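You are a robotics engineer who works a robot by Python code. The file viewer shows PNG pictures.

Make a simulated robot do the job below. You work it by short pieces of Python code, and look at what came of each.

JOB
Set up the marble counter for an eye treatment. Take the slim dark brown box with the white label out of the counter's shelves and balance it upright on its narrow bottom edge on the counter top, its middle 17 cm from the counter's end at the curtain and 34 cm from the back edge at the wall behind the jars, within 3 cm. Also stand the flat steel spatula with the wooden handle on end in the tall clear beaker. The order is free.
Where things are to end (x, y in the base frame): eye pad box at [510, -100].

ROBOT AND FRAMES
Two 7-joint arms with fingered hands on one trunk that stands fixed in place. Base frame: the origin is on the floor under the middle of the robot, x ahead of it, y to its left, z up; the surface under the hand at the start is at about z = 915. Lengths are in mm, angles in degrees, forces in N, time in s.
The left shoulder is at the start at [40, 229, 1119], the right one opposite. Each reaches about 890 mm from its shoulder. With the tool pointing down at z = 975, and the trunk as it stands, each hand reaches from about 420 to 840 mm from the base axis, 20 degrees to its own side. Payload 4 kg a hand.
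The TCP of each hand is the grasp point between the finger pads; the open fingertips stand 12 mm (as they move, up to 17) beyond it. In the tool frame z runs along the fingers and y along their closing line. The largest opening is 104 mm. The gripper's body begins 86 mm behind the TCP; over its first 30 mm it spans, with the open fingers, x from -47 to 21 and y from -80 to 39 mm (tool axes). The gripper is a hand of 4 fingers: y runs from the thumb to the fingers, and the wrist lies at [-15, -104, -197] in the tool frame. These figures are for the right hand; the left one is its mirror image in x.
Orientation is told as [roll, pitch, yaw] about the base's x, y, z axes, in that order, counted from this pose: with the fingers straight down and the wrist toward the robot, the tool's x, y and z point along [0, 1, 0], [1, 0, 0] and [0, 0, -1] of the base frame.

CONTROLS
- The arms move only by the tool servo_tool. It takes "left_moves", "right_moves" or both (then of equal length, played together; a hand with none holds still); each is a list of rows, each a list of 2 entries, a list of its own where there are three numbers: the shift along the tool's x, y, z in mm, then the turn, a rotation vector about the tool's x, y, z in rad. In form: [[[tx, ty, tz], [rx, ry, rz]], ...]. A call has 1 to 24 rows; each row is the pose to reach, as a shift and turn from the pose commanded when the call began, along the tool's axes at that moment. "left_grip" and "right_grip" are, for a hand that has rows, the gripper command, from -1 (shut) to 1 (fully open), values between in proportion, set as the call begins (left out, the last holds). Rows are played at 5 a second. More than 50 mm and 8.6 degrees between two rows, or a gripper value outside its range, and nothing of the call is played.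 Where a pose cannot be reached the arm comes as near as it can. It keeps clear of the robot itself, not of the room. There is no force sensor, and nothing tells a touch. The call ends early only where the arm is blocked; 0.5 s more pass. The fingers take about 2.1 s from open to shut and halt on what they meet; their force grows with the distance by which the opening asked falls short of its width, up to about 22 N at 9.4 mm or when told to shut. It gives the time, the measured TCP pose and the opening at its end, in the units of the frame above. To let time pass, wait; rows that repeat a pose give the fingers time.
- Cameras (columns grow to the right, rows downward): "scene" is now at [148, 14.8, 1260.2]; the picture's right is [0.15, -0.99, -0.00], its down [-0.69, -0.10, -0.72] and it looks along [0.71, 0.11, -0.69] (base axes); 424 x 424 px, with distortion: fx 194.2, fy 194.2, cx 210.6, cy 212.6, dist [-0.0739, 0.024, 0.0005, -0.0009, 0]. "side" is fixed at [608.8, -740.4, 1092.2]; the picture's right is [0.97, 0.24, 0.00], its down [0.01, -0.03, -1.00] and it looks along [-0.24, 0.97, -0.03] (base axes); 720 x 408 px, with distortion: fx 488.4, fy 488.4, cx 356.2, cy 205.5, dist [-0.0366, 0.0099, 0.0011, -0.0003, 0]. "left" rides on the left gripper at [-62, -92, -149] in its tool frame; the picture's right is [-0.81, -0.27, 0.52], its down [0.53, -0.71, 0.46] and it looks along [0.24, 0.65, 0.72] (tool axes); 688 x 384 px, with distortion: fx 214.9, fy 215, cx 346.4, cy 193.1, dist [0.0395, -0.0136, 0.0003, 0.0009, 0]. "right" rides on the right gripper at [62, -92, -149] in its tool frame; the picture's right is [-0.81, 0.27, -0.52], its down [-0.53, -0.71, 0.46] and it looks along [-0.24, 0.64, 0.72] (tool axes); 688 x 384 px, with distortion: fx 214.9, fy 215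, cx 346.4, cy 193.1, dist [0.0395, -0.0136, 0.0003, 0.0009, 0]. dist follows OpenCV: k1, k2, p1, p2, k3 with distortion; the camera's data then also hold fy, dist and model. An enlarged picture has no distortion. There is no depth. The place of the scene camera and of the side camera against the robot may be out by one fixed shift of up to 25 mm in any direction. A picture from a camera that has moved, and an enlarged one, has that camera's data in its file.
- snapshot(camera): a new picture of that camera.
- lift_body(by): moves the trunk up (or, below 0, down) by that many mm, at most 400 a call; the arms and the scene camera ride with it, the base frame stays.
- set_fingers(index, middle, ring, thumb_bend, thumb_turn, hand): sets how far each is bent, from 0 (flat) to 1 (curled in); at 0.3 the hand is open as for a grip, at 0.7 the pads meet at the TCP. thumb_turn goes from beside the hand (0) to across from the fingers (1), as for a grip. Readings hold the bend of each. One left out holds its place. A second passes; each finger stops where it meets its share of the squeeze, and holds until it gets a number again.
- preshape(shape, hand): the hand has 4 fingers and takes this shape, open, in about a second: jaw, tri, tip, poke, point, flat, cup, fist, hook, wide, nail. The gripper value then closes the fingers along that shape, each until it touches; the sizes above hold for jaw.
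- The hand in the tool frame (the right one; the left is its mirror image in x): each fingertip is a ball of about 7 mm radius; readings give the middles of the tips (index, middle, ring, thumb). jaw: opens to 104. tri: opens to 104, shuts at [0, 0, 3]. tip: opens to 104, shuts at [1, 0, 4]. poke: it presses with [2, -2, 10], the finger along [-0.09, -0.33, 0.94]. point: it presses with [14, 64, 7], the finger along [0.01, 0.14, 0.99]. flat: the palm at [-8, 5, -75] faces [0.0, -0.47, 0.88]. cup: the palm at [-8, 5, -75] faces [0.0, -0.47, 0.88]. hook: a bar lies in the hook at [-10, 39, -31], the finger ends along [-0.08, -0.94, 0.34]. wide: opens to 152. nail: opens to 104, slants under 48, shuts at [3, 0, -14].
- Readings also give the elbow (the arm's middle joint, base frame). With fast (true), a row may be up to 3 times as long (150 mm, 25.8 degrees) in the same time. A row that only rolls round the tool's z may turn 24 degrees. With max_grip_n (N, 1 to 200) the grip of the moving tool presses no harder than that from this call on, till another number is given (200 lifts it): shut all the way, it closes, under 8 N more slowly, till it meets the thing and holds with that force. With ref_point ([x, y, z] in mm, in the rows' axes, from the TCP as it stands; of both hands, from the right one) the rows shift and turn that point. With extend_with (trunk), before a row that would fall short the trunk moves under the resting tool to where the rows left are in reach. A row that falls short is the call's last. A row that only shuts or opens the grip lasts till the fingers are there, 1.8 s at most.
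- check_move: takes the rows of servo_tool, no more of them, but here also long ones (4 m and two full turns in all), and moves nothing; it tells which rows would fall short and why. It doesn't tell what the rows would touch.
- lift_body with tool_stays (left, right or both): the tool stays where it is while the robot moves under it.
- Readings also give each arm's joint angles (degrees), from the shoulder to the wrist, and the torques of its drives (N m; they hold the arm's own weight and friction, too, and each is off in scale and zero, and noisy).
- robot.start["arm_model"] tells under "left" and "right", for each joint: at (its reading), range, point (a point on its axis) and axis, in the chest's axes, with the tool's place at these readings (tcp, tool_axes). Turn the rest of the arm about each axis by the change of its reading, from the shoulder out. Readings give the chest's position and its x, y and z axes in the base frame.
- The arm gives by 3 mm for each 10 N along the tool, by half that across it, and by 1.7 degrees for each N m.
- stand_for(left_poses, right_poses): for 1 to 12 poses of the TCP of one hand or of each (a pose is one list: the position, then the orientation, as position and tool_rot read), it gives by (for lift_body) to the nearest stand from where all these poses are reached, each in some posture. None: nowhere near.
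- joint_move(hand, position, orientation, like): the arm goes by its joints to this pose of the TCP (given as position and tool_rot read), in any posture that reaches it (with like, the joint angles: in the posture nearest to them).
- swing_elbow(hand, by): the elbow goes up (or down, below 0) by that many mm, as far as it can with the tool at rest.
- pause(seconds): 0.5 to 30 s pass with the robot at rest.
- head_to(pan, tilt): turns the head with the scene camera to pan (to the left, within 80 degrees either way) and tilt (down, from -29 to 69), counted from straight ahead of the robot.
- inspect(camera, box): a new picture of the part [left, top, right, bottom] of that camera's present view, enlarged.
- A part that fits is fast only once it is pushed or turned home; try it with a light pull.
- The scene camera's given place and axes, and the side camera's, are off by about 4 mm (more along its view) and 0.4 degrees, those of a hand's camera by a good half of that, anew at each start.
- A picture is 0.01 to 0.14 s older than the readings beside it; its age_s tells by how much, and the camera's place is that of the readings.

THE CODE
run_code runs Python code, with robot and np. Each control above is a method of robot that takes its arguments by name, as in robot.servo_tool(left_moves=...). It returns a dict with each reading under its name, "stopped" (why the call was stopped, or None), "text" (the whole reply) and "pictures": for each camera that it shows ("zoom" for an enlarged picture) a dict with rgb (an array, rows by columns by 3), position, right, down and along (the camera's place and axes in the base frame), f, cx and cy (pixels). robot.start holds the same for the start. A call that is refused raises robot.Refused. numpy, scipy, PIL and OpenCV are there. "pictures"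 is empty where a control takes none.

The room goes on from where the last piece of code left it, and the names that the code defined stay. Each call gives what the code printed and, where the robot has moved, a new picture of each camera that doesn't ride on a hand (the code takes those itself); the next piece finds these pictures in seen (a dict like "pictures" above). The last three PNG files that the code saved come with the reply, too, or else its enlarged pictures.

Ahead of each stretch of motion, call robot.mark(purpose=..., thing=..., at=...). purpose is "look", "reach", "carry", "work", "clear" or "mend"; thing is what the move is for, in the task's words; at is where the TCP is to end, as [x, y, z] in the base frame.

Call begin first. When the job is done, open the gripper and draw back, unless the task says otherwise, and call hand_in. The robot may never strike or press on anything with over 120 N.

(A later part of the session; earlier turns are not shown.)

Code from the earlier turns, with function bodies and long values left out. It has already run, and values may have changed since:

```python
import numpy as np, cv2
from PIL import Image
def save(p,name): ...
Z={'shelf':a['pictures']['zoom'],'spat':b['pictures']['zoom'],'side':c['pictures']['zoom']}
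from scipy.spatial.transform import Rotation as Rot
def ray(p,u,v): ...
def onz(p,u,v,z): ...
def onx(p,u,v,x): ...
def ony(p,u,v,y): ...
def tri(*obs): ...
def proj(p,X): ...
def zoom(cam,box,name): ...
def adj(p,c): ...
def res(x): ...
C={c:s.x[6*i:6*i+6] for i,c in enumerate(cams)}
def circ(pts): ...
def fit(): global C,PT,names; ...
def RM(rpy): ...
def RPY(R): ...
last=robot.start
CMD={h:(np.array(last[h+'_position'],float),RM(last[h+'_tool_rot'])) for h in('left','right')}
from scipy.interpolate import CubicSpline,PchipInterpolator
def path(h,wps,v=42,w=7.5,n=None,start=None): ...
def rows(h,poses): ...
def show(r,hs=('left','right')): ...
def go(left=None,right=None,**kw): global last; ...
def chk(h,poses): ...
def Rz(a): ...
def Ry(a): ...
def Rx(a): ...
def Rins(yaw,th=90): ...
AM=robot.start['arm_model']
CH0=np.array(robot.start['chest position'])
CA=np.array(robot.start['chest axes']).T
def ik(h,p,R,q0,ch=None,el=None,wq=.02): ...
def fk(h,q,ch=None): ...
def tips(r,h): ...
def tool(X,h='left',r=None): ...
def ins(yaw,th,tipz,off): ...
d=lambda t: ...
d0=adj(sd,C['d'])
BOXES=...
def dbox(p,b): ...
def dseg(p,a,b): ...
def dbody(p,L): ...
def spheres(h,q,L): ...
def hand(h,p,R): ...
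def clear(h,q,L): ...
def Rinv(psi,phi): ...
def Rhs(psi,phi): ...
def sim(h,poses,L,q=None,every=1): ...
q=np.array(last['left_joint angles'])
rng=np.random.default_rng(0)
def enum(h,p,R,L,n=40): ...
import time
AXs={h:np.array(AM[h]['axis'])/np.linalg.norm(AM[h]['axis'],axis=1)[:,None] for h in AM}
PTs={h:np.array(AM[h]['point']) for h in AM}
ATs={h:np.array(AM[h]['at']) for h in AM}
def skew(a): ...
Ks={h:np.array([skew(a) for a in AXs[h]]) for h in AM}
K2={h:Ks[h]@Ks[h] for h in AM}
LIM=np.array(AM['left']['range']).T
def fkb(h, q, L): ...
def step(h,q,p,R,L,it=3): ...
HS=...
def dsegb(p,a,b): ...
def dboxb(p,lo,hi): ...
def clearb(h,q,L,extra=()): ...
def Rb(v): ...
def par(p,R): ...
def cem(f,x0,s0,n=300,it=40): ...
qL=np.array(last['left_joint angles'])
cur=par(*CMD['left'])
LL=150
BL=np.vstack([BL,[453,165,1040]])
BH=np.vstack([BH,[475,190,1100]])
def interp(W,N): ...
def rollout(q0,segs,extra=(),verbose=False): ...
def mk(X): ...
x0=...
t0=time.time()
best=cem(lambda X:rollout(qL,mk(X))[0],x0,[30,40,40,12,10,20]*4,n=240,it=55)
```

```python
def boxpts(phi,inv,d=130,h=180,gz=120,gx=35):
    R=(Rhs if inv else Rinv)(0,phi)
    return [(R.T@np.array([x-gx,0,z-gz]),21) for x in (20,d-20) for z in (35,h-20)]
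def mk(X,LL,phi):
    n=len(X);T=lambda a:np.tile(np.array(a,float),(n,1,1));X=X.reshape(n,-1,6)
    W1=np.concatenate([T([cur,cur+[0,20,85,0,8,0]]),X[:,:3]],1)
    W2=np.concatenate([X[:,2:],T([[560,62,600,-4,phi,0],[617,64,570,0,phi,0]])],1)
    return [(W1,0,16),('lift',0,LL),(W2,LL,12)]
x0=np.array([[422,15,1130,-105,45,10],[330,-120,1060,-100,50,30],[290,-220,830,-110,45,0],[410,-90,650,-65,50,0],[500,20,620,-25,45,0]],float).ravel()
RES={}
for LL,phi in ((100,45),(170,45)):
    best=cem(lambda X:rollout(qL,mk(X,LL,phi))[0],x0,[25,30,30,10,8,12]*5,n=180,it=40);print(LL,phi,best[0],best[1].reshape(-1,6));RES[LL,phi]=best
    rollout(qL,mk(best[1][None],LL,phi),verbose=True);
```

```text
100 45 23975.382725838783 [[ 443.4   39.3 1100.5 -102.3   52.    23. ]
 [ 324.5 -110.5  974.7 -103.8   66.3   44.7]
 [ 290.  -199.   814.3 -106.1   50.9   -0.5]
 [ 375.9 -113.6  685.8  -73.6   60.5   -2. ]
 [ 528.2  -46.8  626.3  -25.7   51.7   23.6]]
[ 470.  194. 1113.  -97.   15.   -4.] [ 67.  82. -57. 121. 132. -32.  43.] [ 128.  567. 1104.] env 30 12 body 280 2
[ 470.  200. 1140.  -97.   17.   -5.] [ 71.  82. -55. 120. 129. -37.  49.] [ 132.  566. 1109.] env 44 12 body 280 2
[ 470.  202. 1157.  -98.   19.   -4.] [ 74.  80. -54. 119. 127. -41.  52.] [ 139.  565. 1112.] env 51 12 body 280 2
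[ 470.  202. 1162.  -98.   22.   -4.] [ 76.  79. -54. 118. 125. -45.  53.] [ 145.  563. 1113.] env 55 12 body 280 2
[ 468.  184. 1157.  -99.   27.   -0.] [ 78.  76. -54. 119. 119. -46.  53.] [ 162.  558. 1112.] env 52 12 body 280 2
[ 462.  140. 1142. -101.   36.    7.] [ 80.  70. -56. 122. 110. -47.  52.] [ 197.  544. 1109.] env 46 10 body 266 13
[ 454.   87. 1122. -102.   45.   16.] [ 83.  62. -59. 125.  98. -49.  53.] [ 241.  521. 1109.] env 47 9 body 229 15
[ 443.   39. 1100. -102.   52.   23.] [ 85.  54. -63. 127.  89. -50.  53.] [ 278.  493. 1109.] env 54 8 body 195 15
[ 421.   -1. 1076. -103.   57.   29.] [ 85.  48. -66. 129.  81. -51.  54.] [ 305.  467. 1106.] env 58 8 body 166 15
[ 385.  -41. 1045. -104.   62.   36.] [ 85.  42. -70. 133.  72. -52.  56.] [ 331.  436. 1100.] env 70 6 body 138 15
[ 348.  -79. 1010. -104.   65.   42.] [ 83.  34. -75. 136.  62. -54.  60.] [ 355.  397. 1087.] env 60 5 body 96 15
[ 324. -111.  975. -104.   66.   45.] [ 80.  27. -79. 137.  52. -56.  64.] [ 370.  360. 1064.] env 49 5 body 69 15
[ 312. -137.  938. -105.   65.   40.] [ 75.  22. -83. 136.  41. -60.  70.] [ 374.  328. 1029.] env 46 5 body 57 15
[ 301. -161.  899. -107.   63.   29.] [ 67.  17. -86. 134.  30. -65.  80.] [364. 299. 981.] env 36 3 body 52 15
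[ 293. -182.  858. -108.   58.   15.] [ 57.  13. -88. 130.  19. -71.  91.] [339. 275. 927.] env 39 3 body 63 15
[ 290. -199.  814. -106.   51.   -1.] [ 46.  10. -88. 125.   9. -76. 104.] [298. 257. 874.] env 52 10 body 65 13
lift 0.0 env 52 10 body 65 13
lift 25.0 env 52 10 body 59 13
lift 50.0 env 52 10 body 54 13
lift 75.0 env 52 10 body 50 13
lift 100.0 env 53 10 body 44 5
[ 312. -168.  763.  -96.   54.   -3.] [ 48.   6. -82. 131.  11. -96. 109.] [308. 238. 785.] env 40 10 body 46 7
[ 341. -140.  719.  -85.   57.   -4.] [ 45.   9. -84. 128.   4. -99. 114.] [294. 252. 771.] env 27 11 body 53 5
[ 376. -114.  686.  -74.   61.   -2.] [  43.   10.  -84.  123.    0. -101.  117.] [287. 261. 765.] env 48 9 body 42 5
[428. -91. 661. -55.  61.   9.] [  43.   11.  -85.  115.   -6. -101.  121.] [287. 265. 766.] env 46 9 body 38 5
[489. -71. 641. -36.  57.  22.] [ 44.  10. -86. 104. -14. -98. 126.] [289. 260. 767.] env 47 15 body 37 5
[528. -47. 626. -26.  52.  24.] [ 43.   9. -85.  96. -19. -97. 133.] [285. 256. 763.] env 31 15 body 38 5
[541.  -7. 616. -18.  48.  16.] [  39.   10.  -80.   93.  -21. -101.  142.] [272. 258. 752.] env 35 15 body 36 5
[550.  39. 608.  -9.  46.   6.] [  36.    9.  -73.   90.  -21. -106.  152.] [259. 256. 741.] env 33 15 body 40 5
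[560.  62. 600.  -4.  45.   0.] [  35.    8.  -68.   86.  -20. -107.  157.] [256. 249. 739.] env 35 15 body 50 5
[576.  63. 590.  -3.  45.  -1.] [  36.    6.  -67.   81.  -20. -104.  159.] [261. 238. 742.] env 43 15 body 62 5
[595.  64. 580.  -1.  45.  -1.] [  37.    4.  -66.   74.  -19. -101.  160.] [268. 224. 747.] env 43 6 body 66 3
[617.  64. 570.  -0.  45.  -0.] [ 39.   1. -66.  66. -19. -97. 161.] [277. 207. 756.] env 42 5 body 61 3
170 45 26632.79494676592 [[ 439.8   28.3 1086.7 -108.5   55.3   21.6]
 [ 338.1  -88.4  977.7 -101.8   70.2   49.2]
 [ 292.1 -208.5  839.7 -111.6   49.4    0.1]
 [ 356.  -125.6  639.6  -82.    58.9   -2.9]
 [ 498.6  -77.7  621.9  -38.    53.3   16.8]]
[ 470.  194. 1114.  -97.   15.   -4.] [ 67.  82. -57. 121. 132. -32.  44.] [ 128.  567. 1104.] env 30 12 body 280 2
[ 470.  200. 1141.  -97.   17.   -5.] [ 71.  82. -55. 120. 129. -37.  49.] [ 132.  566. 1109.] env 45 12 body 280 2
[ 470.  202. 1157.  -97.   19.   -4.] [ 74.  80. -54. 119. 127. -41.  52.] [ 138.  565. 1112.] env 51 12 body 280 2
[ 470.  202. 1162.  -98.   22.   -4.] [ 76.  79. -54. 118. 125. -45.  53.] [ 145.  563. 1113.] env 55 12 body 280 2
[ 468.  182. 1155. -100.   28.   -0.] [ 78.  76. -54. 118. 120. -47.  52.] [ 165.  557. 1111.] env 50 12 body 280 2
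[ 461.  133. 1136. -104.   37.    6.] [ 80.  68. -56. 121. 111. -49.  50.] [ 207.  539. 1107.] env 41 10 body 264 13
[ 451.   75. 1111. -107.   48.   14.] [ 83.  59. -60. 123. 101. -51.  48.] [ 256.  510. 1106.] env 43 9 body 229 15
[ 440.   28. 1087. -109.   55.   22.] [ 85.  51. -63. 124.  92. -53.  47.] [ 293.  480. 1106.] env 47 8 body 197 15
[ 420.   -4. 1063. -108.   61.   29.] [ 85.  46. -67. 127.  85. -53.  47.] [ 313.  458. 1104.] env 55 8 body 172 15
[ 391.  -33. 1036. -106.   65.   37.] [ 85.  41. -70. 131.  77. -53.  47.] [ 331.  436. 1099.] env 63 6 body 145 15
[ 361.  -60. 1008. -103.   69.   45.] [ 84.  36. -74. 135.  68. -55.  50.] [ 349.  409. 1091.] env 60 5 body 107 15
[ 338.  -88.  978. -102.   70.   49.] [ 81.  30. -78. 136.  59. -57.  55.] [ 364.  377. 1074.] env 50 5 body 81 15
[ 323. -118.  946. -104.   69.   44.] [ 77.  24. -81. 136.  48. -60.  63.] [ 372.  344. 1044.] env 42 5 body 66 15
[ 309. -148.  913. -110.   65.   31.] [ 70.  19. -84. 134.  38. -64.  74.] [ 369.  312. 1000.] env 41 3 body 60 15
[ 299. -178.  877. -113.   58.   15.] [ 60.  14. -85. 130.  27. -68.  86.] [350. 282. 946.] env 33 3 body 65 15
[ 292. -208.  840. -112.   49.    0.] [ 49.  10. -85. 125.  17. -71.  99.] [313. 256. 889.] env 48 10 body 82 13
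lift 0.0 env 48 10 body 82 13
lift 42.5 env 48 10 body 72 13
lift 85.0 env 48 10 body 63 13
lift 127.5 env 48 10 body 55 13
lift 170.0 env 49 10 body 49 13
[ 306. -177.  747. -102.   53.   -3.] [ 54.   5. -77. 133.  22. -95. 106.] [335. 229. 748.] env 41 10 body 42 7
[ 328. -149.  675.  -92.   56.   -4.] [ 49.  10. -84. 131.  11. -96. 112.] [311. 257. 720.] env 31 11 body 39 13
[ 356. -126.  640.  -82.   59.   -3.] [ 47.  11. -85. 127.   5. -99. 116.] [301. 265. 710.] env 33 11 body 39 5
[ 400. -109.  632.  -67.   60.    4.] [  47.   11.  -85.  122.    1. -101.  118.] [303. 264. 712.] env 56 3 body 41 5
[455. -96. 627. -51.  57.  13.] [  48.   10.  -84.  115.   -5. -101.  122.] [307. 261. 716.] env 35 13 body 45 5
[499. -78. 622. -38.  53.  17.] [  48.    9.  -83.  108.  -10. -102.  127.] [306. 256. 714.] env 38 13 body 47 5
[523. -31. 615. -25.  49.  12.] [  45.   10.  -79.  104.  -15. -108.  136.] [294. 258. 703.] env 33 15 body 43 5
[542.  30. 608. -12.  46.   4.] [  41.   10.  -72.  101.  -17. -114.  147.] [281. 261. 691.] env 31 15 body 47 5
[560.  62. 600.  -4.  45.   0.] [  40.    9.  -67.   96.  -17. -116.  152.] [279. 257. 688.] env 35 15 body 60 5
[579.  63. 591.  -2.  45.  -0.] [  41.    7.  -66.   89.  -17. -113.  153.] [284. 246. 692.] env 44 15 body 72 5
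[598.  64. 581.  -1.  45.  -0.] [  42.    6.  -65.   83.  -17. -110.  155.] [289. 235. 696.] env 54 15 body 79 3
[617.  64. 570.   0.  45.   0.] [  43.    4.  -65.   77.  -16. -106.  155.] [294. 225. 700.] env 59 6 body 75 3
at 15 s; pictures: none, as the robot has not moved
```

```python
def W(v): return (np.array(v[:3],float),Rb(np.array(v[3:],float)[None])[0])
def simrows(poses,L,q=None,extra=(),pr=True):
    q=np.array([last['left_joint angles'] if q is None else q],float);mn=[]
    for p,R in poses:
        q,e=step('left',q,p[None],R[None],L,5);de,db=clearb('left',q,L,extra)
        if pr: print(np.round(par(p,R)),np.round(q[0]),np.round(fkb('left',q,L)[2][0,3]),'env',round(de[0].min()),de[0].argmin(),'body',round(db[0].min()),db[0].argmin()+2)
    return q[0]
PA=path('left',[W([468,203,1130,-98,17,-3]),W([450,175,1165,-100,28,2]),W([425,40,1110,-104,52,22]),W([345,-80,1005,-103,65,42])],v=45,w=8)
PB=path('left',[W([305,-155,905,-107,63,30]),W([288,-205,815,-108,50,0])],start=PA[-1],v=45,w=8)
print(len(PA),len(PB));q=simrows(PA,0);print();q=simrows(PB,0,q)
for L in (60,125): simrows(PB[-1:],L-L,q,pr=False);de,db=clearb('left',q[None],L);print(L,de.min(),db.min())
chk('left',PA+PB);
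```

```text
13 9
[ 470.  190. 1090.  -98.   14.   -4.] [ 62.  82. -57. 121. 136. -29.  36.] [ 128.  567. 1097.] env 10 10 body 280 2
[ 468.  203. 1130.  -98.   17.   -3.] [ 68.  82. -55. 120. 133. -36.  42.] [ 126.  567. 1107.] env 43 12 body 280 2
[ 457.  189. 1158.  -99.   23.   -0.] [ 75.  79. -53. 120. 125. -42.  49.] [ 143.  563. 1112.] env 43 12 body 274 13
[ 448.  168. 1165. -100.   30.    3.] [ 79.  76. -53. 122. 118. -47.  53.] [ 163.  557. 1115.] env 45 12 body 261 13
[ 442.  142. 1158. -101.   36.    7.] [ 82.  72. -54. 124. 111. -49.  54.] [ 188.  548. 1115.] env 46 12 body 249 13
[ 438.  111. 1146. -103.   41.   11.] [ 84.  67. -56. 126. 105. -50.  55.] [ 215.  536. 1115.] env 51 10 body 233 15
[ 433.   79. 1131. -103.   47.   16.] [ 85.  61. -58. 127.  99. -51.  54.] [ 243.  519. 1114.] env 59 9 body 208 15
[ 426.   44. 1112. -104.   52.   21.] [ 86.  56. -61. 129.  92. -51.  54.] [ 272.  498. 1113.] env 65 9 body 183 15
[ 413.   10. 1090. -104.   56.   27.] [ 86.  50. -64. 131.  85. -52.  56.] [ 297.  476. 1111.] env 68 8 body 159 15
[ 395.  -20. 1066. -104.   59.   32.] [ 86.  45. -67. 133.  77. -53.  58.] [ 317.  453. 1107.] env 80 8 body 140 15
[ 374.  -47. 1040. -103.   62.   36.] [ 85.  40. -70. 135.  70. -54.  60.] [ 336.  430. 1099.] env 73 6 body 125 15
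[ 352.  -72. 1014. -103.   64.   41.] [ 83.  35. -74. 137.  62. -55.  62.] [ 351.  404. 1087.] env 62 5 body 98 15
[ 345.  -80. 1005. -103.   65.   42.] [ 83.  34. -75. 137.  60. -55.  62.] [ 356.  395. 1082.] env 59 5 body 90 15

[ 340.  -88.  995. -103.   65.   41.] [ 81.  32. -76. 138.  56. -56.  64.] [ 360.  386. 1074.] env 55 5 body 84 15
[ 327. -112.  965. -104.   65.   39.] [ 77.  27. -80. 138.  47. -59.  70.] [ 368.  357. 1049.] env 47 5 body 68 15
[ 314. -135.  934. -106.   64.   35.] [ 73.  22. -83. 136.  39. -63.  75.] [ 371.  328. 1018.] env 47 3 body 58 15
[ 304. -158.  901. -107.   63.   29.] [ 67.  17. -86. 134.  31. -65.  80.] [365. 303. 985.] env 36 3 body 54 15
[ 297. -177.  870. -109.   60.   21.] [ 61.  14. -88. 131.  23. -68.  86.] [352. 283. 949.] env 32 3 body 60 15
[ 292. -190.  848. -109.   57.   14.] [ 56.  12. -89. 129.  18. -69.  91.] [336. 271. 922.] env 41 3 body 68 13
[ 289. -198.  832. -109.   54.    8.] [ 51.  11. -89. 127.  14. -71.  96.] [320. 263. 899.] env 53 10 body 65 13
[ 288. -204.  819. -108.   51.    2.] [ 47.  10. -88. 125.  11. -72. 101.] [304. 259. 880.] env 53 10 body 66 13
[ 288. -205.  815. -108.   50.    0.] [ 46.  10. -88. 125.  10. -73. 102.] [299. 257. 875.] env 53 10 body 67 13
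60 53.25551201430716 55.2449069942533
125 54.14601201430713 38.165694633607075
every row is in reach
left fingertips at the last pose, as now bent (base frame): [[311.0, -222.0, 818.0], [315.0, -209.0, 806.0], [299.0, -151.0, 842.0], [260.0, -198.0, 813.0]]
at 15 s; pictures: scene, side
```

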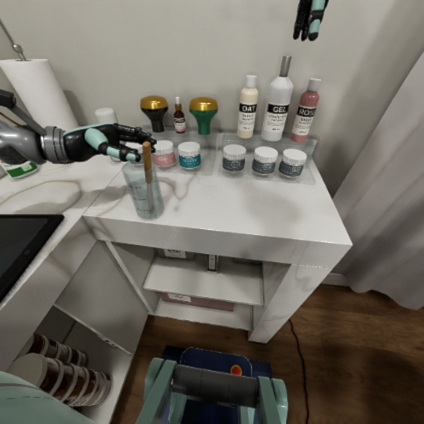

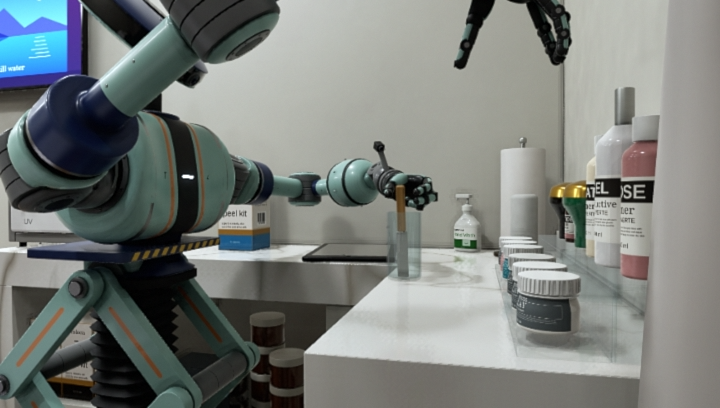

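```python
robot.mark(purpose='clear',thing='flat steel spatula with the wooden handle',at=[455.,200.,1168.])
r=go(left=path('left',[W([468,204,1128,-98,16,-3]),W([455,200,1168,-99,22,-1])],v=36))
zoom('side',[370,150,450,285],'d1z')
robot.mark(purpose='reach',thing='slim dark brown box with the white label',at=[288.,-205.,815.])
r=robot.preshape(shape='jaw',hand='left');last=r
PB=path('left',[W([438,115,1155,-103,41,11]),W([415,20,1100,-104,54,25]),W([345,-80,1005,-103,65,42]),W([305,-155,905,-107,63,30]),W([288,-205,815,-108,50,0])],v=46,w=8)
print(len(PB));q=simrows(PB,0)
```

```text
left err [ 0.6  0.6 -1.3] 0.28
t 16.0 stopped None chest [15.0, 0.2, 1119.7]
left {'position': [455.6, 200.6, 1166.7], 'tool_rot': [-68.1, 0.8, -8.4], 'width': 40.2, 'fingertips': [[-9.0, 27.4, 4.1], [8.4, 26.9, 3.7], [25.1, -5.9, -55.4], [-0.4, -28.8, 3.2]], 'bend': [0.54, 0.54, 0.95, 0.55, 1.0], 'joint angles': [75.5, 81.2, -53.1, 119.9, 127.8, -42.6, 48.8], 'elbow': [119.1, 566.0, 1119.5], 'joint torques': [8.37, 3.22, 8.02, -0.19, 0.2, 1.19, -0.09]}
18
[ 454.  193. 1168. -100.   24.    0.] [ 77.  80. -53. 120. 126. -44.  50.] [ 142.  564. 1115.] env 47 12 body 274 13
[ 449.  168. 1165. -101.   30.    4.] [ 80.  75. -53. 121. 119. -47.  51.] [ 166.  556. 1115.] env 47 12 body 263 13
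[ 443.  140. 1160. -102.   36.    8.] [ 82.  71. -54. 123. 112. -49.  53.] [ 192.  547. 1116.] env 50 12 body 251 13
[ 437.  109. 1153. -103.   42.   12.] [ 85.  66. -56. 125. 106. -51.  54.] [ 220.  533. 1119.] env 59 10 body 231 15
[ 429.   73. 1136. -104.   47.   17.] [ 86.  60. -58. 127.  99. -52.  55.] [ 248.  516. 1119.] env 67 9 body 201 15
[ 421.   38. 1113. -104.   52.   22.] [ 87.  55. -62. 129.  91. -51.  55.] [ 275.  496. 1116.] env 70 9 body 175 15
[ 408.    4. 1088. -104.   56.   28.] [ 86.  50. -65. 131.  84. -51.  56.] [ 299.  474. 1112.] env 70 8 body 154 15
[ 388.  -25. 1062. -104.   60.   34.] [ 86.  45. -68. 134.  77. -52.  57.] [ 320.  451. 1107.] env 84 6 body 136 15
[ 366.  -52. 1036. -103.   63.   39.] [ 85.  39. -72. 136.  69. -53.  58.] [ 339.  425. 1100.] env 73 5 body 116 15
[ 346.  -78. 1007. -103.   65.   42.] [ 83.  34. -75. 137.  60. -55.  62.] [ 355.  397. 1085.] env 60 5 body 91 15
[ 331. -104.  976. -104.   65.   40.] [ 79.  28. -79. 138.  50. -58.  68.] [ 367.  367. 1060.] env 49 5 body 73 15
[ 317. -129.  943. -105.   64.   36.] [ 74.  23. -82. 137.  41. -61.  74.] [ 371.  336. 1029.] env 47 5 body 60 15
[ 306. -153.  908. -107.   63.   31.] [ 69.  18. -86. 135.  32. -65.  80.] [368. 308. 994.] env 39 3 body 54 15
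[ 297. -175.  873. -109.   61.   23.] [ 62.  14. -88. 131.  24. -67.  85.] [355. 285. 956.] env 32 3 body 59 15
[ 292. -189.  850. -109.   58.   15.] [ 57.  12. -89. 129.  19. -69.  91.] [339. 272. 926.] env 39 3 body 68 15
[ 289. -198.  832. -109.   54.    8.] [ 52.  11. -89. 127.  15. -71.  96.] [322. 264. 902.] env 53 10 body 65 13
[ 288. -204.  819. -108.   51.    2.] [ 47.  10. -88. 125.  11. -72. 101.] [306. 259. 882.] env 53 10 body 66 13
[ 288. -205.  815. -108.   50.    0.] [ 46.  10. -88. 125.  10. -72. 103.] [300. 257. 876.] env 53 10 body 67 13
at 17 s; pictures: scene, side, d1z.png
```

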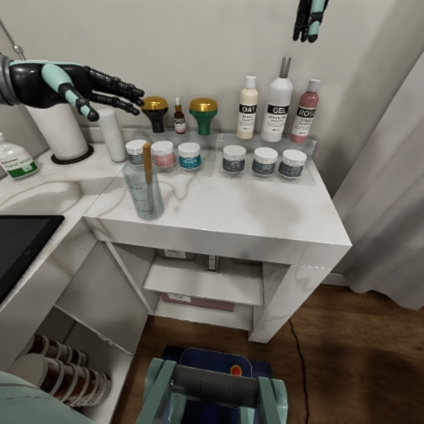

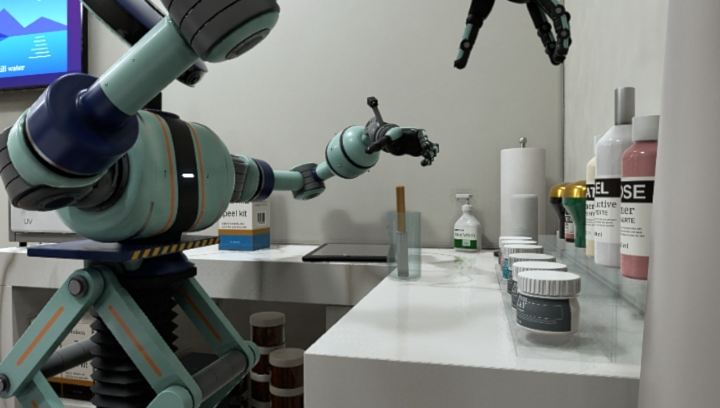

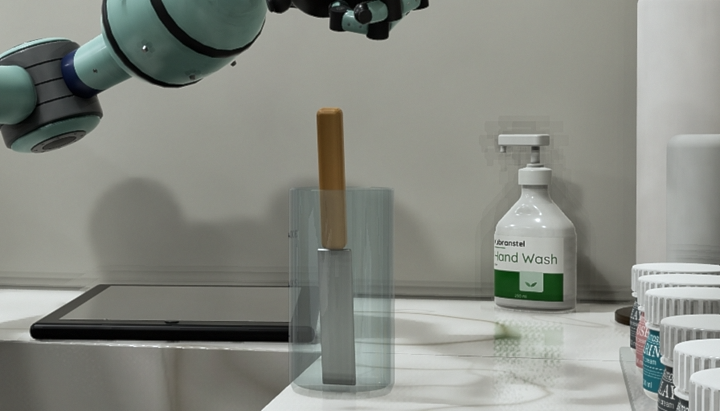

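```python
r=go(left=PB,left_grip=0.5)
q=np.array(last['left_joint angles']);print(fkb('left',q[None],0)[2][0,[3,5]])
for L in (0,60,125):
    de,db=clearb('left',q[None],L);print(L,np.round(de[0]),np.round(db[0]))
    de,db=clearb('right',np.array([last['right_joint angles']]),L);print('   right',np.round(de[0]))
print(last['right_position'],last['trunk travel left (down, up)'])
l2=robot.snapshot(camera='left')['pictures']['left'];save(l2,'l.png')
```

```text
left err [ 2.5 -0.3 -0.2] 0.0
t 21.1 stopped None chest [14.2, 0.2, 1118.3]
left {'position': [290.5, -205.3, 814.8], 'tool_rot': [-40.0, 0.0, -18.0], 'width': 75.7, 'fingertips': [[-5.9, 46.0, 4.3], [11.1, 45.7, 3.6], [26.7, 46.1, 0.2], [0.1, -46.7, 2.8]], 'bend': [0.4, 0.4, 0.4, 0.41, 0.99], 'joint angles': [45.4, 9.7, -87.6, 124.6, 10.1, -72.5, 102.0], 'elbow': [287.9, 258.9, 876.5], 'joint torques': [10.21, -4.22, 6.21, 6.12, -0.77, 0.82, 0.0]}
[[297.5 257.2 873.4]
 [231.8 -41.5 956.5]]
0 [115.  95.  94.  63. 123. 108. 120. 151. 126.  79.  53.  75.  65. 186.
 167. 207.] [158. 139. 116.  74.  77.  75.  90. 114. 135. 171. 160.  68.  77.  79.]
   right [315. 307. 322. 311. 326. 268. 261. 264. 201. 130.  74.  45.  46. 155.
 168. 260.]
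60 [ 83.  79.  94.  63. 124. 108. 120. 148. 127.  80.  53.  75.  66. 187.
 167. 199.] [147. 124.  98.  56.  61.  74.  72.  94. 118. 157. 146.  56.  59.  78.]
   right [279. 263. 269. 253. 312. 245. 231. 222. 162.  88.  33.  33.  32. 152.
 146. 222.]
125 [ 72.  79.  94.  63. 130. 111. 121. 149. 130.  82.  54.  76.  67. 188.
 168. 200.] [136. 111.  79.  38.  44.  61.  53.  74. 101. 144. 134.  47.  42.  77.]
   right [249. 223. 216. 192. 255. 232. 211. 186. 132.  64.  27.  34.  33. 136.
 144. 194.]
[643.7, -102.4, 1250.3] [-325.0, 182.0]
at 21 s; pictures: scene, side, l.png
```

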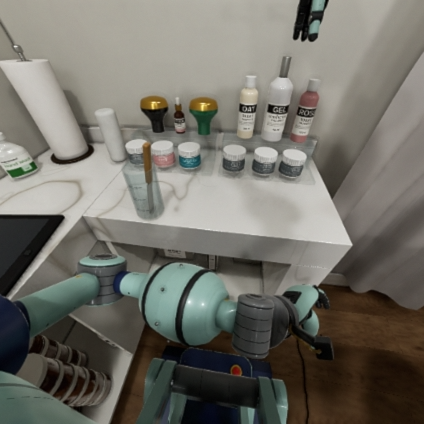

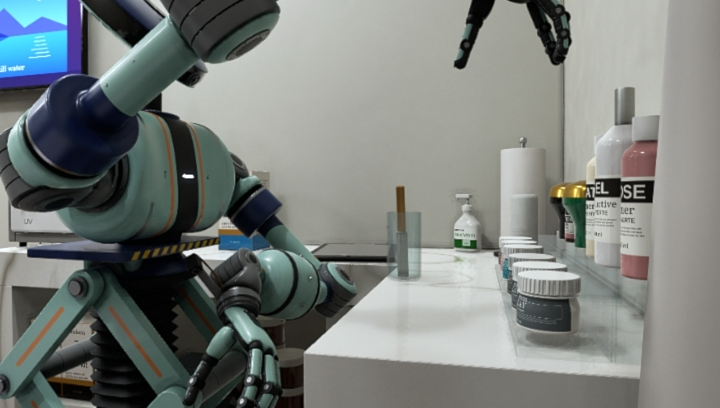

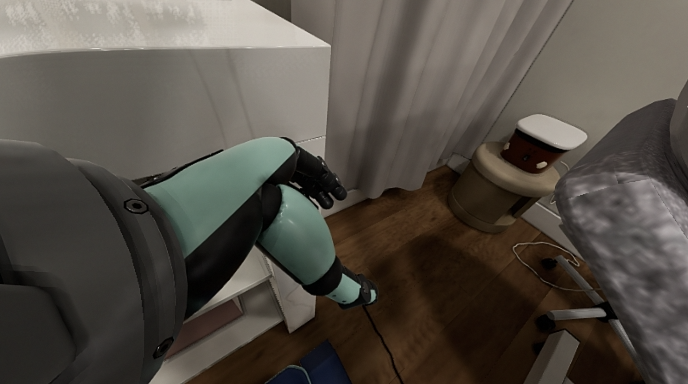

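```python
robot.mark(purpose='reach',thing='slim dark brown box with the white label',at=[288.,-205.,690.])
r=robot.lift_body(by=-125);last=r;show(r)
for h in CMD: CMD[h]=(CMD[h][0]-[0,0,125],CMD[h][1])
s2=robot.snapshot(camera='scene')['pictures']['scene'];print({a:b for a,b in s2.items() if a!='rgb'})
zoom('scene',[140,185,290,295],'sh2');zoom('scene',[180,195,250,265],'bx2')
```

```text
t 23.2 stopped None chest [14.0, 0.1, 997.9]
left {'position': [288.5, -205.9, 693.1], 'tool_rot': [-40.0, -0.1, -18.1], 'width': 75.7, 'fingertips': [[-5.9, 46.0, 4.3], [11.1, 45.7, 3.6], [26.7, 46.1, 0.2], [0.1, -46.7, 2.8]], 'bend': [0.4, 0.4, 0.4, 0.41, 0.99], 'joint angles': [45.1, 9.8, -87.3, 124.4, 10.1, -72.2, 101.6], 'elbow': [285.5, 253.6, 754.5], 'joint torques': [9.68, -3.68, 5.74, 6.09, -0.85, 0.9, -0.03]}
right {'position': [643.1, -102.6, 1129.2], 'tool_rot': [-0.2, 0.0, -0.1], 'width': 103.8, 'fingertips': [[6.1, 58.6, 2.8], [-10.9, 58.7, 3.8], [-27.0, 59.2, -0.3], [0.0, -59.9, 1.8]], 'bend': [0.3, 0.3, 0.3, 0.3, 0.97], 'joint angles': [115.6, 17.2, -71.4, 61.8, -107.5, 97.5, -138.5], 'elbow': [340.7, -303.8, 1152.8], 'joint torques': [18.57, -2.05, 4.97, 1.55, -0.54, -0.49, 0.18]}
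{'position': array([ 145.7,   14.7, 1138.4]), 'right': array([ 0.1, -1. , -0. ]), 'down': array([-0.7, -0.1, -0.7]), 'along': array([ 0.7,  0.1, -0.7]), 'f': 194.2, 'cx': 210.6, 'cy': 212.6, 'fy': 194.2, 'dist': array([-0.1,  0. ,  0. , -0. ,  0. ]), 'model': 'radial', 'age_s': 0.049}
at 23 s; pictures: scene, side, sh2.png, bx2.png
```

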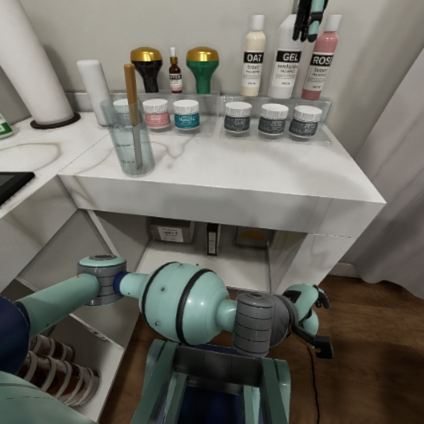

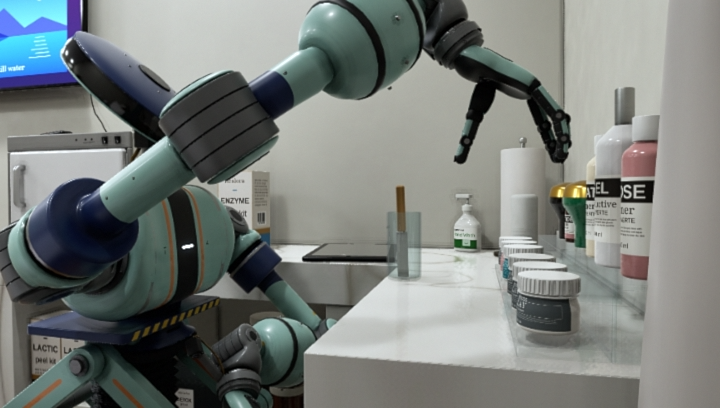

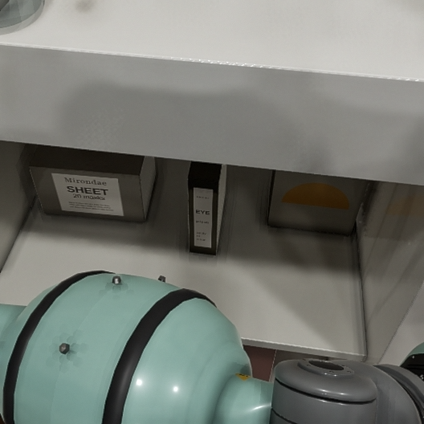

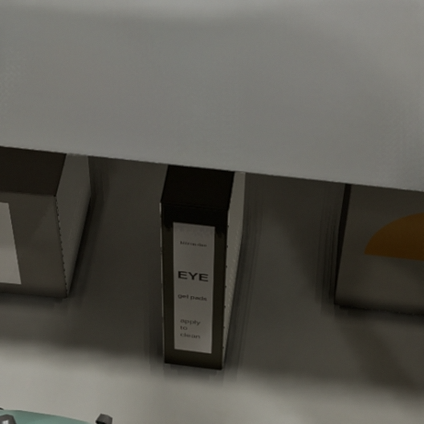

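```python
def bright(name,g=.55,k=2,out=None):
    im=(255*(np.array(Z[name]['rgb'])/255.)**g).astype(np.uint8)
    Image.fromarray(cv2.resize(im,None,fx=k,fy=k,interpolation=cv2.INTER_CUBIC)).save((out or name)+'.png')
bright('bx2');bright('box');bright('sh2')
b1=adj(Z['box'],C['s']);b2=adj(Z['bx2'],C['s']);h2=adj(Z['sh2'],C['s']);h1=adj(Z['shelf'],C['s'])
print(tri((b1,166,213),(b2,164,363)),tri((b1,217,218),(b2,222,369)),'EYE',tri((b1,191.5,145),(b2,193,276)))
print('shelf corner',tri((h1,349,247),(h2,366,357)),ony(h2,366,357,-164),ony(h1,349,247,-164))
for z in (430,440,450,460):
    a=onz(b2,164,363,z);b=onz(b2,222,369,z);tl=onx(b2,160,203,a[0]);tr=onx(b2,229,210,b[0])
    print(z,a,b,tl,tr,onz(b2,168,166,tl[2]),onz(b2,236,172,tr[2]),'base back',onz(b2,243,245,z),'nbrs',onz(b2,68,295,z),onz(b2,335,303,z))
```

```text
(array([575.2,  82.4, 462.6]), [0.2, 0.2]) (array([579.7,  43.9, 457.1]), [0.1, 0.1]) EYE (array([573.7,  63.3, 562.7]), [0.1, 0.1])
shelf corner (array([ 460.5, -162.8,  450.9]), [0.6, 0.6]) [ 461.5 -164.   448.2] [ 464.  -164.   442.7]
430 [596.4  86.3 430. ] [597.4  45.3 430. ] [596.4  86.7 600.4] [597.4  45.1 599.8] [627.1  86.6 600.4] [628.7  44.3 599.8] base back [709.9  42.6 430. ] nbrs [644.4 165.6 430. ] [665.4 -30.2 430. ]
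440 [589.9  85.1 440. ] [590.8  44.8 440. ] [589.9  85.6 608. ] [590.8  44.5 607.4] [620.1  85.5 608. ] [621.7  43.8 607.4] base back [701.8  42.1 440. ] nbrs [637.2 163.3 440. ] [657.9 -29.6 440. ]
450 [583.4  84.  450. ] [584.3  44.2 450. ] [583.4  84.5 615.6] [584.3  44.  615. ] [613.2  84.3 615.6] [614.7  43.3 615. ] base back [693.7  41.6 450. ] nbrs [630.  161.1 450. ] [650.4 -29.1 450. ]
460 [576.9  82.9 460. ] [577.8  43.7 460. ] [576.9  83.3 623.1] [577.8  43.4 622.6] [606.3  83.2 623.1] [607.7  42.7 622.6] base back [685.5  41.1 460. ] nbrs [622.8 158.8 460. ] [642.9 -28.6 460. ]
at 23 s; pictures: bx2.png, box.png, sh2.png
```

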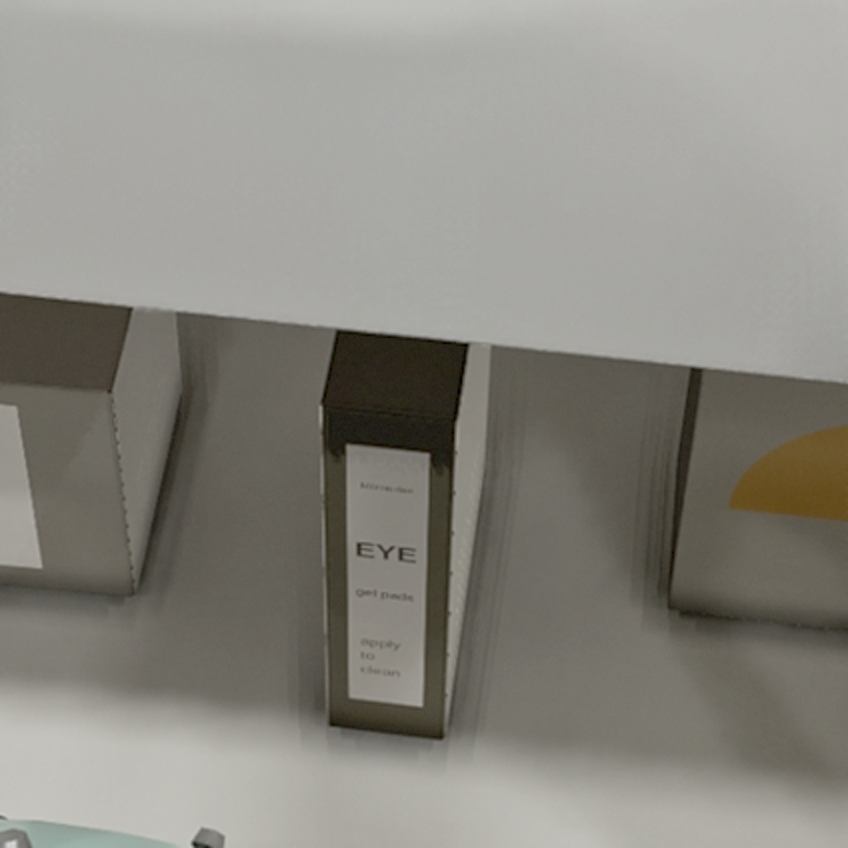

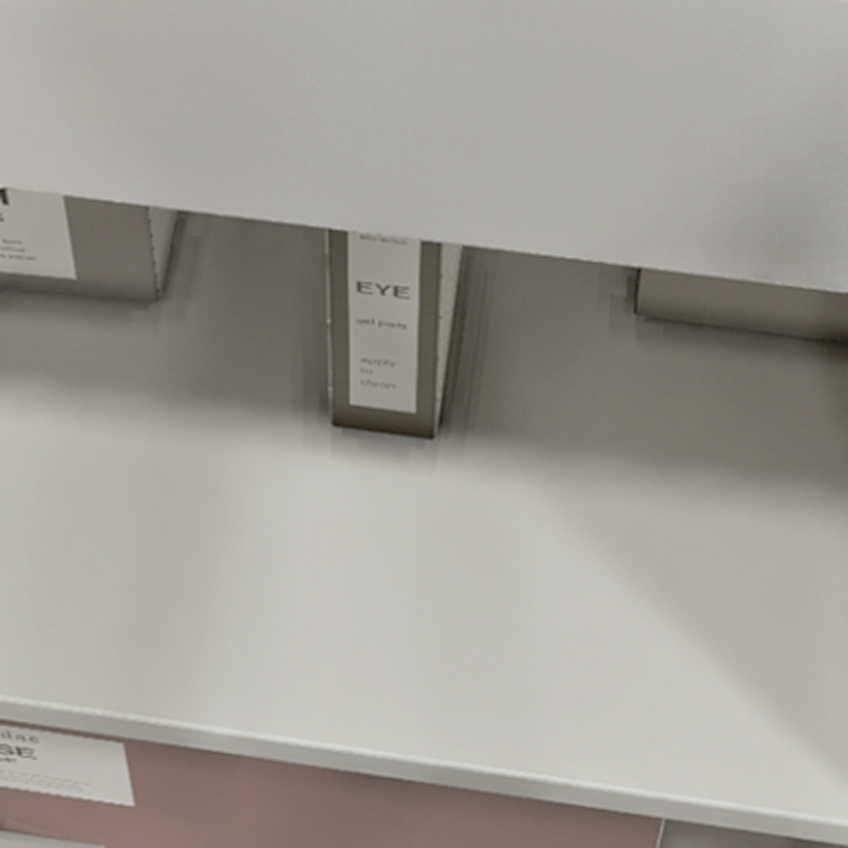

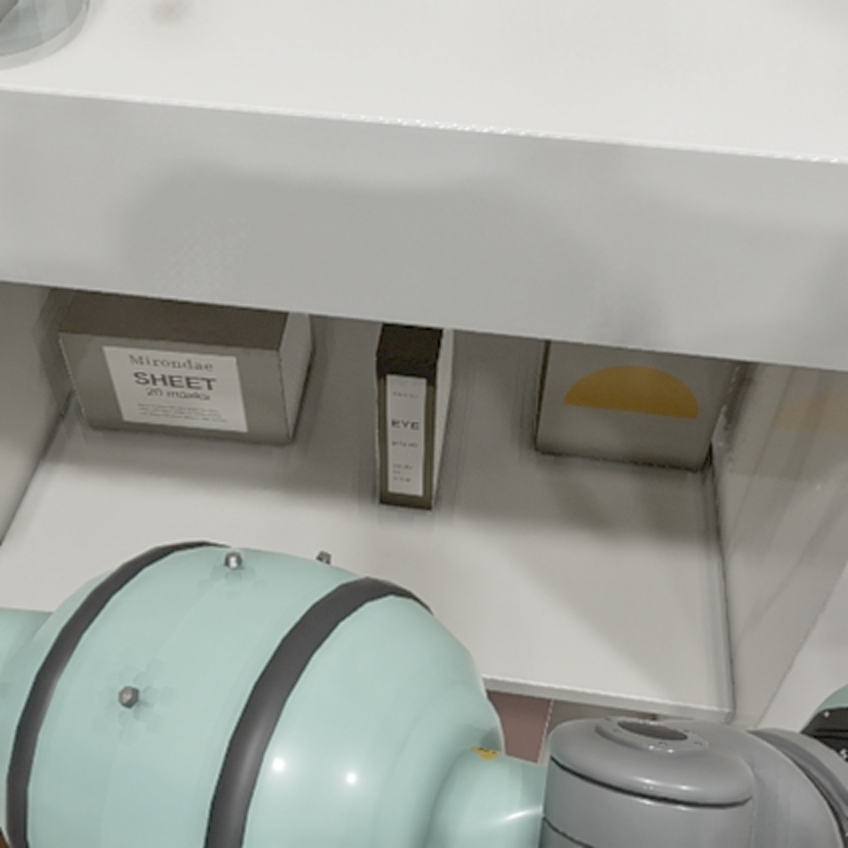

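```python
CMD['left']=(np.array([288.,-205.5,693.3]),CMD['left'][1])
L1=1118.3-last['chest position'][2]
BL=np.vstack([BL[:10],[625,158,450],[645,-160,450],[575,42,450]]);BH=np.vstack([BH[:10],[800,340,600],[800,-28,680],[700,86,622]])
BH[3][2]=457
print(np.c_[BL,BH])
HS=[((-15,-60,-140),40),((-12,5,-95),35),((-12,35,-50),32),((6,46,3),10),((-27,46,0),10),((0,-47,2),10),((0,-48,-55),15),((64,-100,-160),22)]
qL=np.array(last['left_joint angles']);cur=par(*CMD['left'])
def mk(X):
    n=len(X);T=lambda a:np.tile(np.array(a,float),(n,1,1));X=X.reshape(n,-1,6)
    return [(np.concatenate([T([cur]),X,T([[535,58,590,-5,43,0]])],1),L1,14)]
x0=np.array([[365,-120,650,-78,57,-2],[470,-50,615,-40,52,10]],float).ravel()
best=cem(lambda X:rollout(qL,mk(X))[0],x0,[25,30,30,10,8,12]*2,n=200,it=35);print(best[0],best[1].reshape(-1,6))
c,q=rollout(qL,mk(best[1][None]),verbose=True)
simrows([W([570,63,586,-2,43,0]),W([616,64,582,-1,43,0])],L1,q[0]);
```

```text
[[ 429. -267.  815.  850.  900.  916.]
 [ 428. -268.    0.  850. -164.  815.]
 [ 440.  345.    0.  850.  400.  815.]
 [ 455. -164.  430.  850.  345.  457.]
 [-900.  372.    0.  430.  900.  930.]
 [ 430.  165.  915.  503.  240. 1050.]
 [ 645. -240.  915.  850.  360.  992.]
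 [ 745. -220.  915.  850.  320. 1212.]
 [-145.  555.  915.  -15.  680. 1100.]
 [ 453.  165. 1040.  475.  190. 1100.]
 [ 625.  158.  450.  800.  340.  600.]
 [ 645. -160.  450.  800.  -28.  680.]
 [ 575.   42.  450.  700.   86.  622.]]
6760.084798278035 [[ 350.3 -126.4  670.  -104.7   63.2  -26.5]
 [ 454.7  -81.7  604.3  -58.5   67.    -2.6]]
[ 298. -185.  692. -109.   54.   -8.] [ 46.   9. -85. 125.  14. -81. 104.] [298. 255. 755.] env 53 10 body 48 13
[ 310. -167.  687. -109.   57.  -15.] [ 46.   9. -83. 125.  17. -88. 106.] [300. 254. 757.] env 48 10 body 44 13
[ 324. -150.  682. -109.   59.  -21.] [ 46.   9. -82. 125.  19. -94. 108.] [302. 253. 758.] env 47 10 body 47 13
[ 339. -135.  675. -107.   62.  -25.] [ 46.   9. -80. 123.  19. -98. 110.] [302. 254. 759.] env 41 11 body 55 13
[ 356. -123.  667. -103.   64.  -27.] [  46.    9.  -80.  121.   18. -101.  112.] [302. 255. 759.] env 41 11 body 66 5
[ 377. -113.  653.  -96.   66.  -24.] [  46.    9.  -80.  118.   15. -101.  114.] [301. 256. 758.] env 47 11 body 63 5
[ 401. -105.  636.  -87.   67.  -19.] [  46.    9.  -81.  114.   12. -101.  116.] [299. 255. 756.] env 59 11 body 57 5
[425. -97. 619. -75.  68. -12.] [  45.    9.  -82.  110.    8. -100.  119.] [297. 253. 753.] env 54 13 body 51 5
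[448. -86. 607. -62.  67.  -5.] [  45.    9.  -83.  106.    4. -100.  122.] [294. 252. 751.] env 46 13 body 47 5
[467. -70. 601. -51.  66.   1.] [  44.    9.  -82.  103.   -0. -101.  126.] [291. 252. 748.] env 36 15 body 44 5
[486. -46. 597. -38.  62.   5.] [  42.    9.  -81.  101.   -5. -103.  133.] [284. 256. 742.] env 37 15 body 38 5
[503. -16. 593. -26.  56.   6.] [  40.   10.  -80.   99.  -10. -106.  141.] [275. 260. 735.] env 38 11 body 32 5
[520.  19. 591. -15.  50.   4.] [  38.   10.  -77.   96.  -15. -109.  150.] [265. 262. 727.] env 25 11 body 28 5
[535.  58. 590.  -5.  43.  -0.] [  36.   10.  -73.   92.  -20. -111.  161.] [257. 263. 720.] env 24 11 body 30 5
[570.  63. 586.  -2.  43.   0.] [  38.    8.  -71.   84.  -18. -108.  161.] [270. 247. 729.] env 13 11 body 57 5
[616.  64. 582.  -1.  43.   0.] [  42.    4.  -69.   73.  -16. -101.  161.] [287. 226. 743.] env -18 10 body 79 3
at 23 s; pictures: none, as the robot has not moved
```

```python
PC=path('left',[W([348,-126,668,-102,62,-22]),W([455,-78,608,-56,64,0]),W([533,56,590,-6,44,0])],v=36,w=7)
print(len(PC));q=simrows(PC,L1)
r=chk('left',PC+[W([570,63,586,-2,44,0]),W([616,64,582,-1,44,0])])
if 'every row is in reach' in r['text']:
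    robot.mark(purpose='reach',thing='slim dark brown box with the white label',at=[616.,64.,582.])
    r=go(left=PC)
    l3=robot.snapshot(camera='left')['pictures']['left'];Z['l3']=l3;bright('l3',.6,1.6)
    zoom('scene',[160,185,270,295],'bx3');bright('bx3')
```

```text
18
[ 290. -200.  693. -108.   51.   -2.] [ 45.  10. -87. 125.  11. -75. 102.] [296. 257. 753.] env 60 10 body 41 5
[ 299. -181.  690. -109.   54.   -9.] [ 46.  10. -85. 126.  14. -82. 104.] [298. 258. 755.] env 53 10 body 45 13
[ 311. -163.  685. -108.   57.  -15.] [ 46.  10. -83. 126.  16. -88. 106.] [299. 259. 756.] env 49 10 body 42 13
[ 327. -145.  678. -107.   59.  -19.] [ 46.  10. -82. 125.  17. -93. 108.] [299. 261. 756.] env 47 11 body 46 13
[ 345. -128.  669. -103.   62.  -22.] [ 45.  11. -81. 124.  16. -97. 111.] [298. 263. 756.] env 41 11 body 58 13
[ 369. -114.  657.  -95.   64.  -21.] [ 45.  11. -81. 121.  14. -99. 113.] [296. 265. 755.] env 45 11 body 57 5
[ 396. -104.  640.  -84.   65.  -15.] [ 45.  11. -82. 117.   9. -99. 116.] [294. 265. 752.] env 55 3 body 51 5
[424. -94. 623. -72.  65.  -8.] [ 44.  11. -82. 112.   5. -99. 119.] [292. 263. 750.] env 57 13 body 45 5
[448. -83. 611. -60.  65.  -2.] [ 43.  10. -82. 108.   1. -99. 123.] [289. 261. 746.] env 49 13 body 39 5
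[465. -68. 605. -50.  63.   2.] [  42.   10.  -82.  106.   -3. -100.  127.] [285. 261. 743.] env 46 15 body 36 5
[481. -53. 601. -41.  61.   5.] [  42.   10.  -81.  103.   -6. -102.  131.] [281. 261. 740.] env 40 15 body 34 5
[495. -37. 598. -34.  58.   7.] [  41.   10.  -80.  101.   -9. -103.  135.] [278. 260. 737.] env 38 15 body 32 5
[507. -21. 595. -27.  56.   7.] [  40.   10.  -79.   99.  -12. -104.  139.] [274. 259. 733.] env 37 11 body 31 5
[517.  -4. 593. -21.  53.   7.] [  39.   10.  -78.   97.  -14. -106.  144.] [270. 258. 730.] env 22 11 body 31 5
[525.  14. 591. -16.  50.   6.] [  38.   10.  -77.   95.  -16. -107.  148.] [266. 258. 727.] env 18 11 body 31 5
[530.  31. 590. -11.  48.   4.] [  37.   10.  -75.   94.  -18. -109.  152.] [261. 259. 723.] env 17 11 body 30 5
[533.  50. 590.  -7.  45.   1.] [  35.   10.  -73.   93.  -20. -110.  157.] [255. 261. 719.] env 21 11 body 29 5
[533.  56. 590.  -6.  44.  -0.] [  35.   10.  -72.   93.  -20. -110.  159.] [253. 262. 718.] env 24 11 body 28 5
every row is in reach
left fingertips at the last pose, as now bent (base frame): [[625.0, 110.0, 582.0], [613.0, 110.0, 570.0], [599.0, 111.0, 561.0], [618.0, 17.0, 579.0]]
left err [ 2.3  2.  -2.1] 0.14
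t 27.2 stopped None chest [13.5, -0.1, 995.4]
left {'position': [535.3, 58.0, 587.9], 'tool_rot': [-45.9, -0.1, 84.0], 'width': 75.7, 'fingertips': [[-5.9, 46.0, 4.3], [11.1, 45.7, 3.6], [26.7, 46.1, 0.2], [0.1, -46.7, 2.8]], 'bend': [0.4, 0.4, 0.4, 0.41, 0.99], 'joint angles': [30.9, 9.1, -67.2, 93.3, -25.4, -108.7, 154.0], 'elbow': [225.4, 258.1, 708.4], 'joint torques': [11.98, -4.24, 4.5, 7.25, -1.09, 0.21, -0.06]}
at 27 s; pictures: scene, side, l3.png, bx3.png
```

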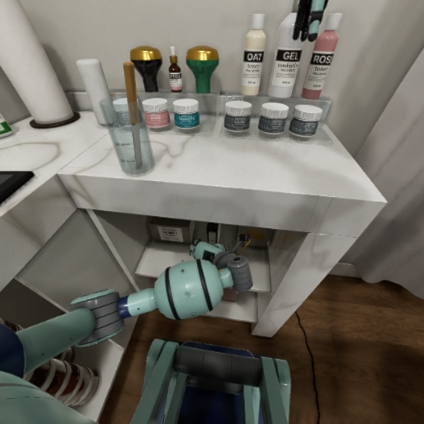

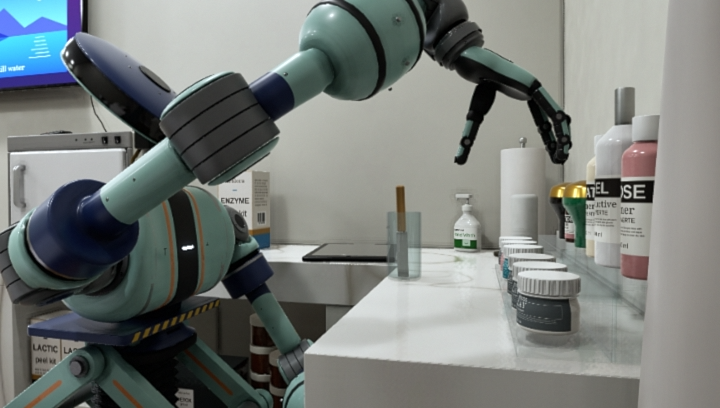

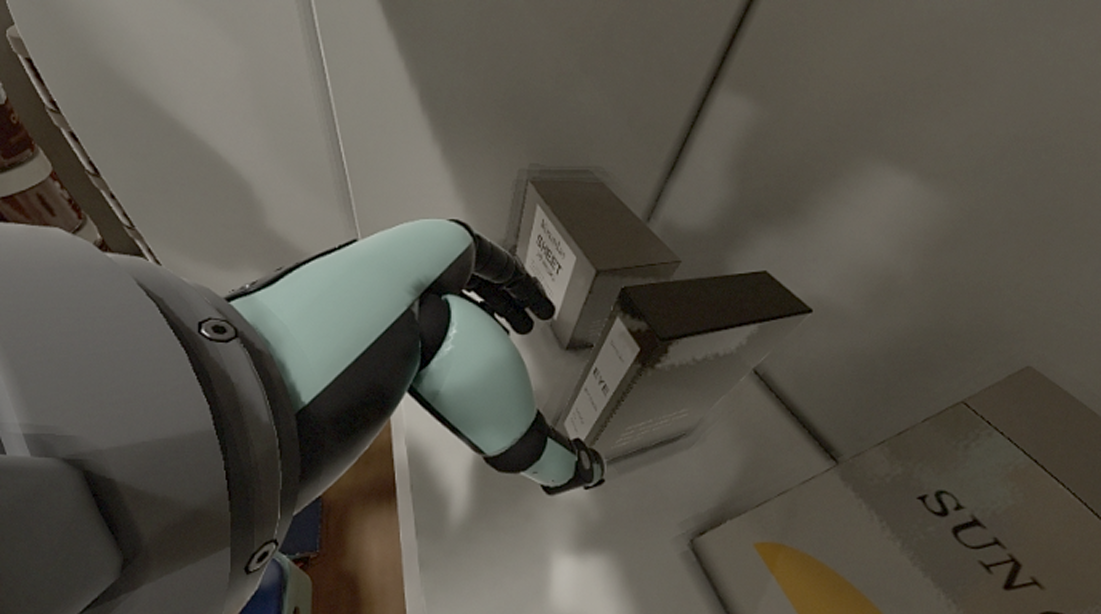

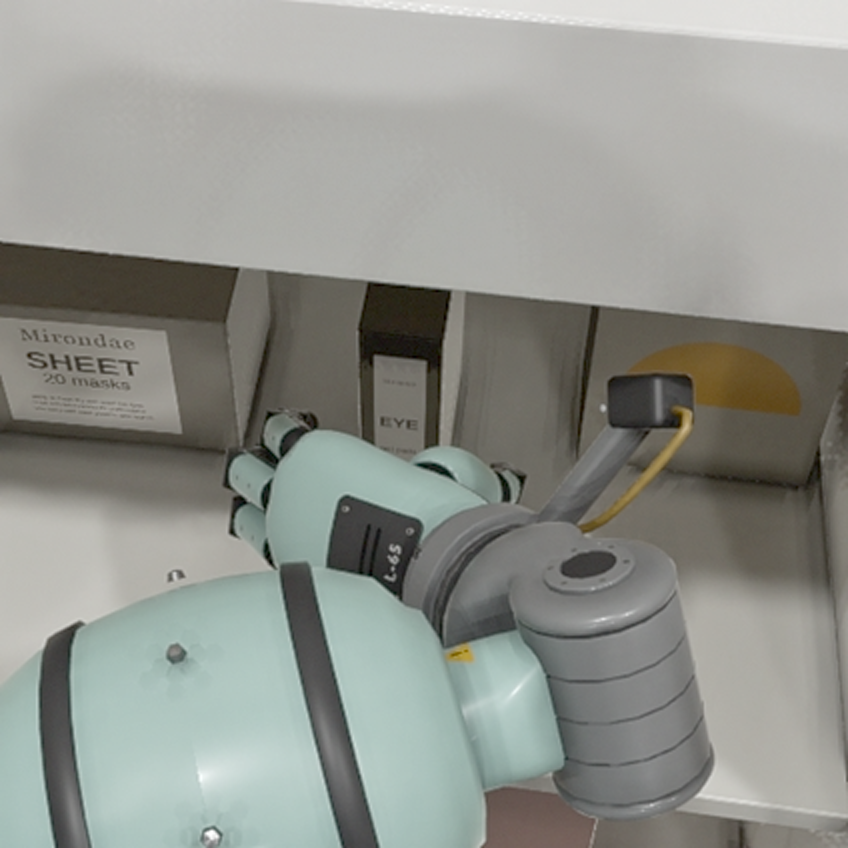

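```python
zoom('left',[335,155,525,310],'l3z');bright('l3z',.55,1.6)
```

```text
at 27 s; pictures: l3z.png
```

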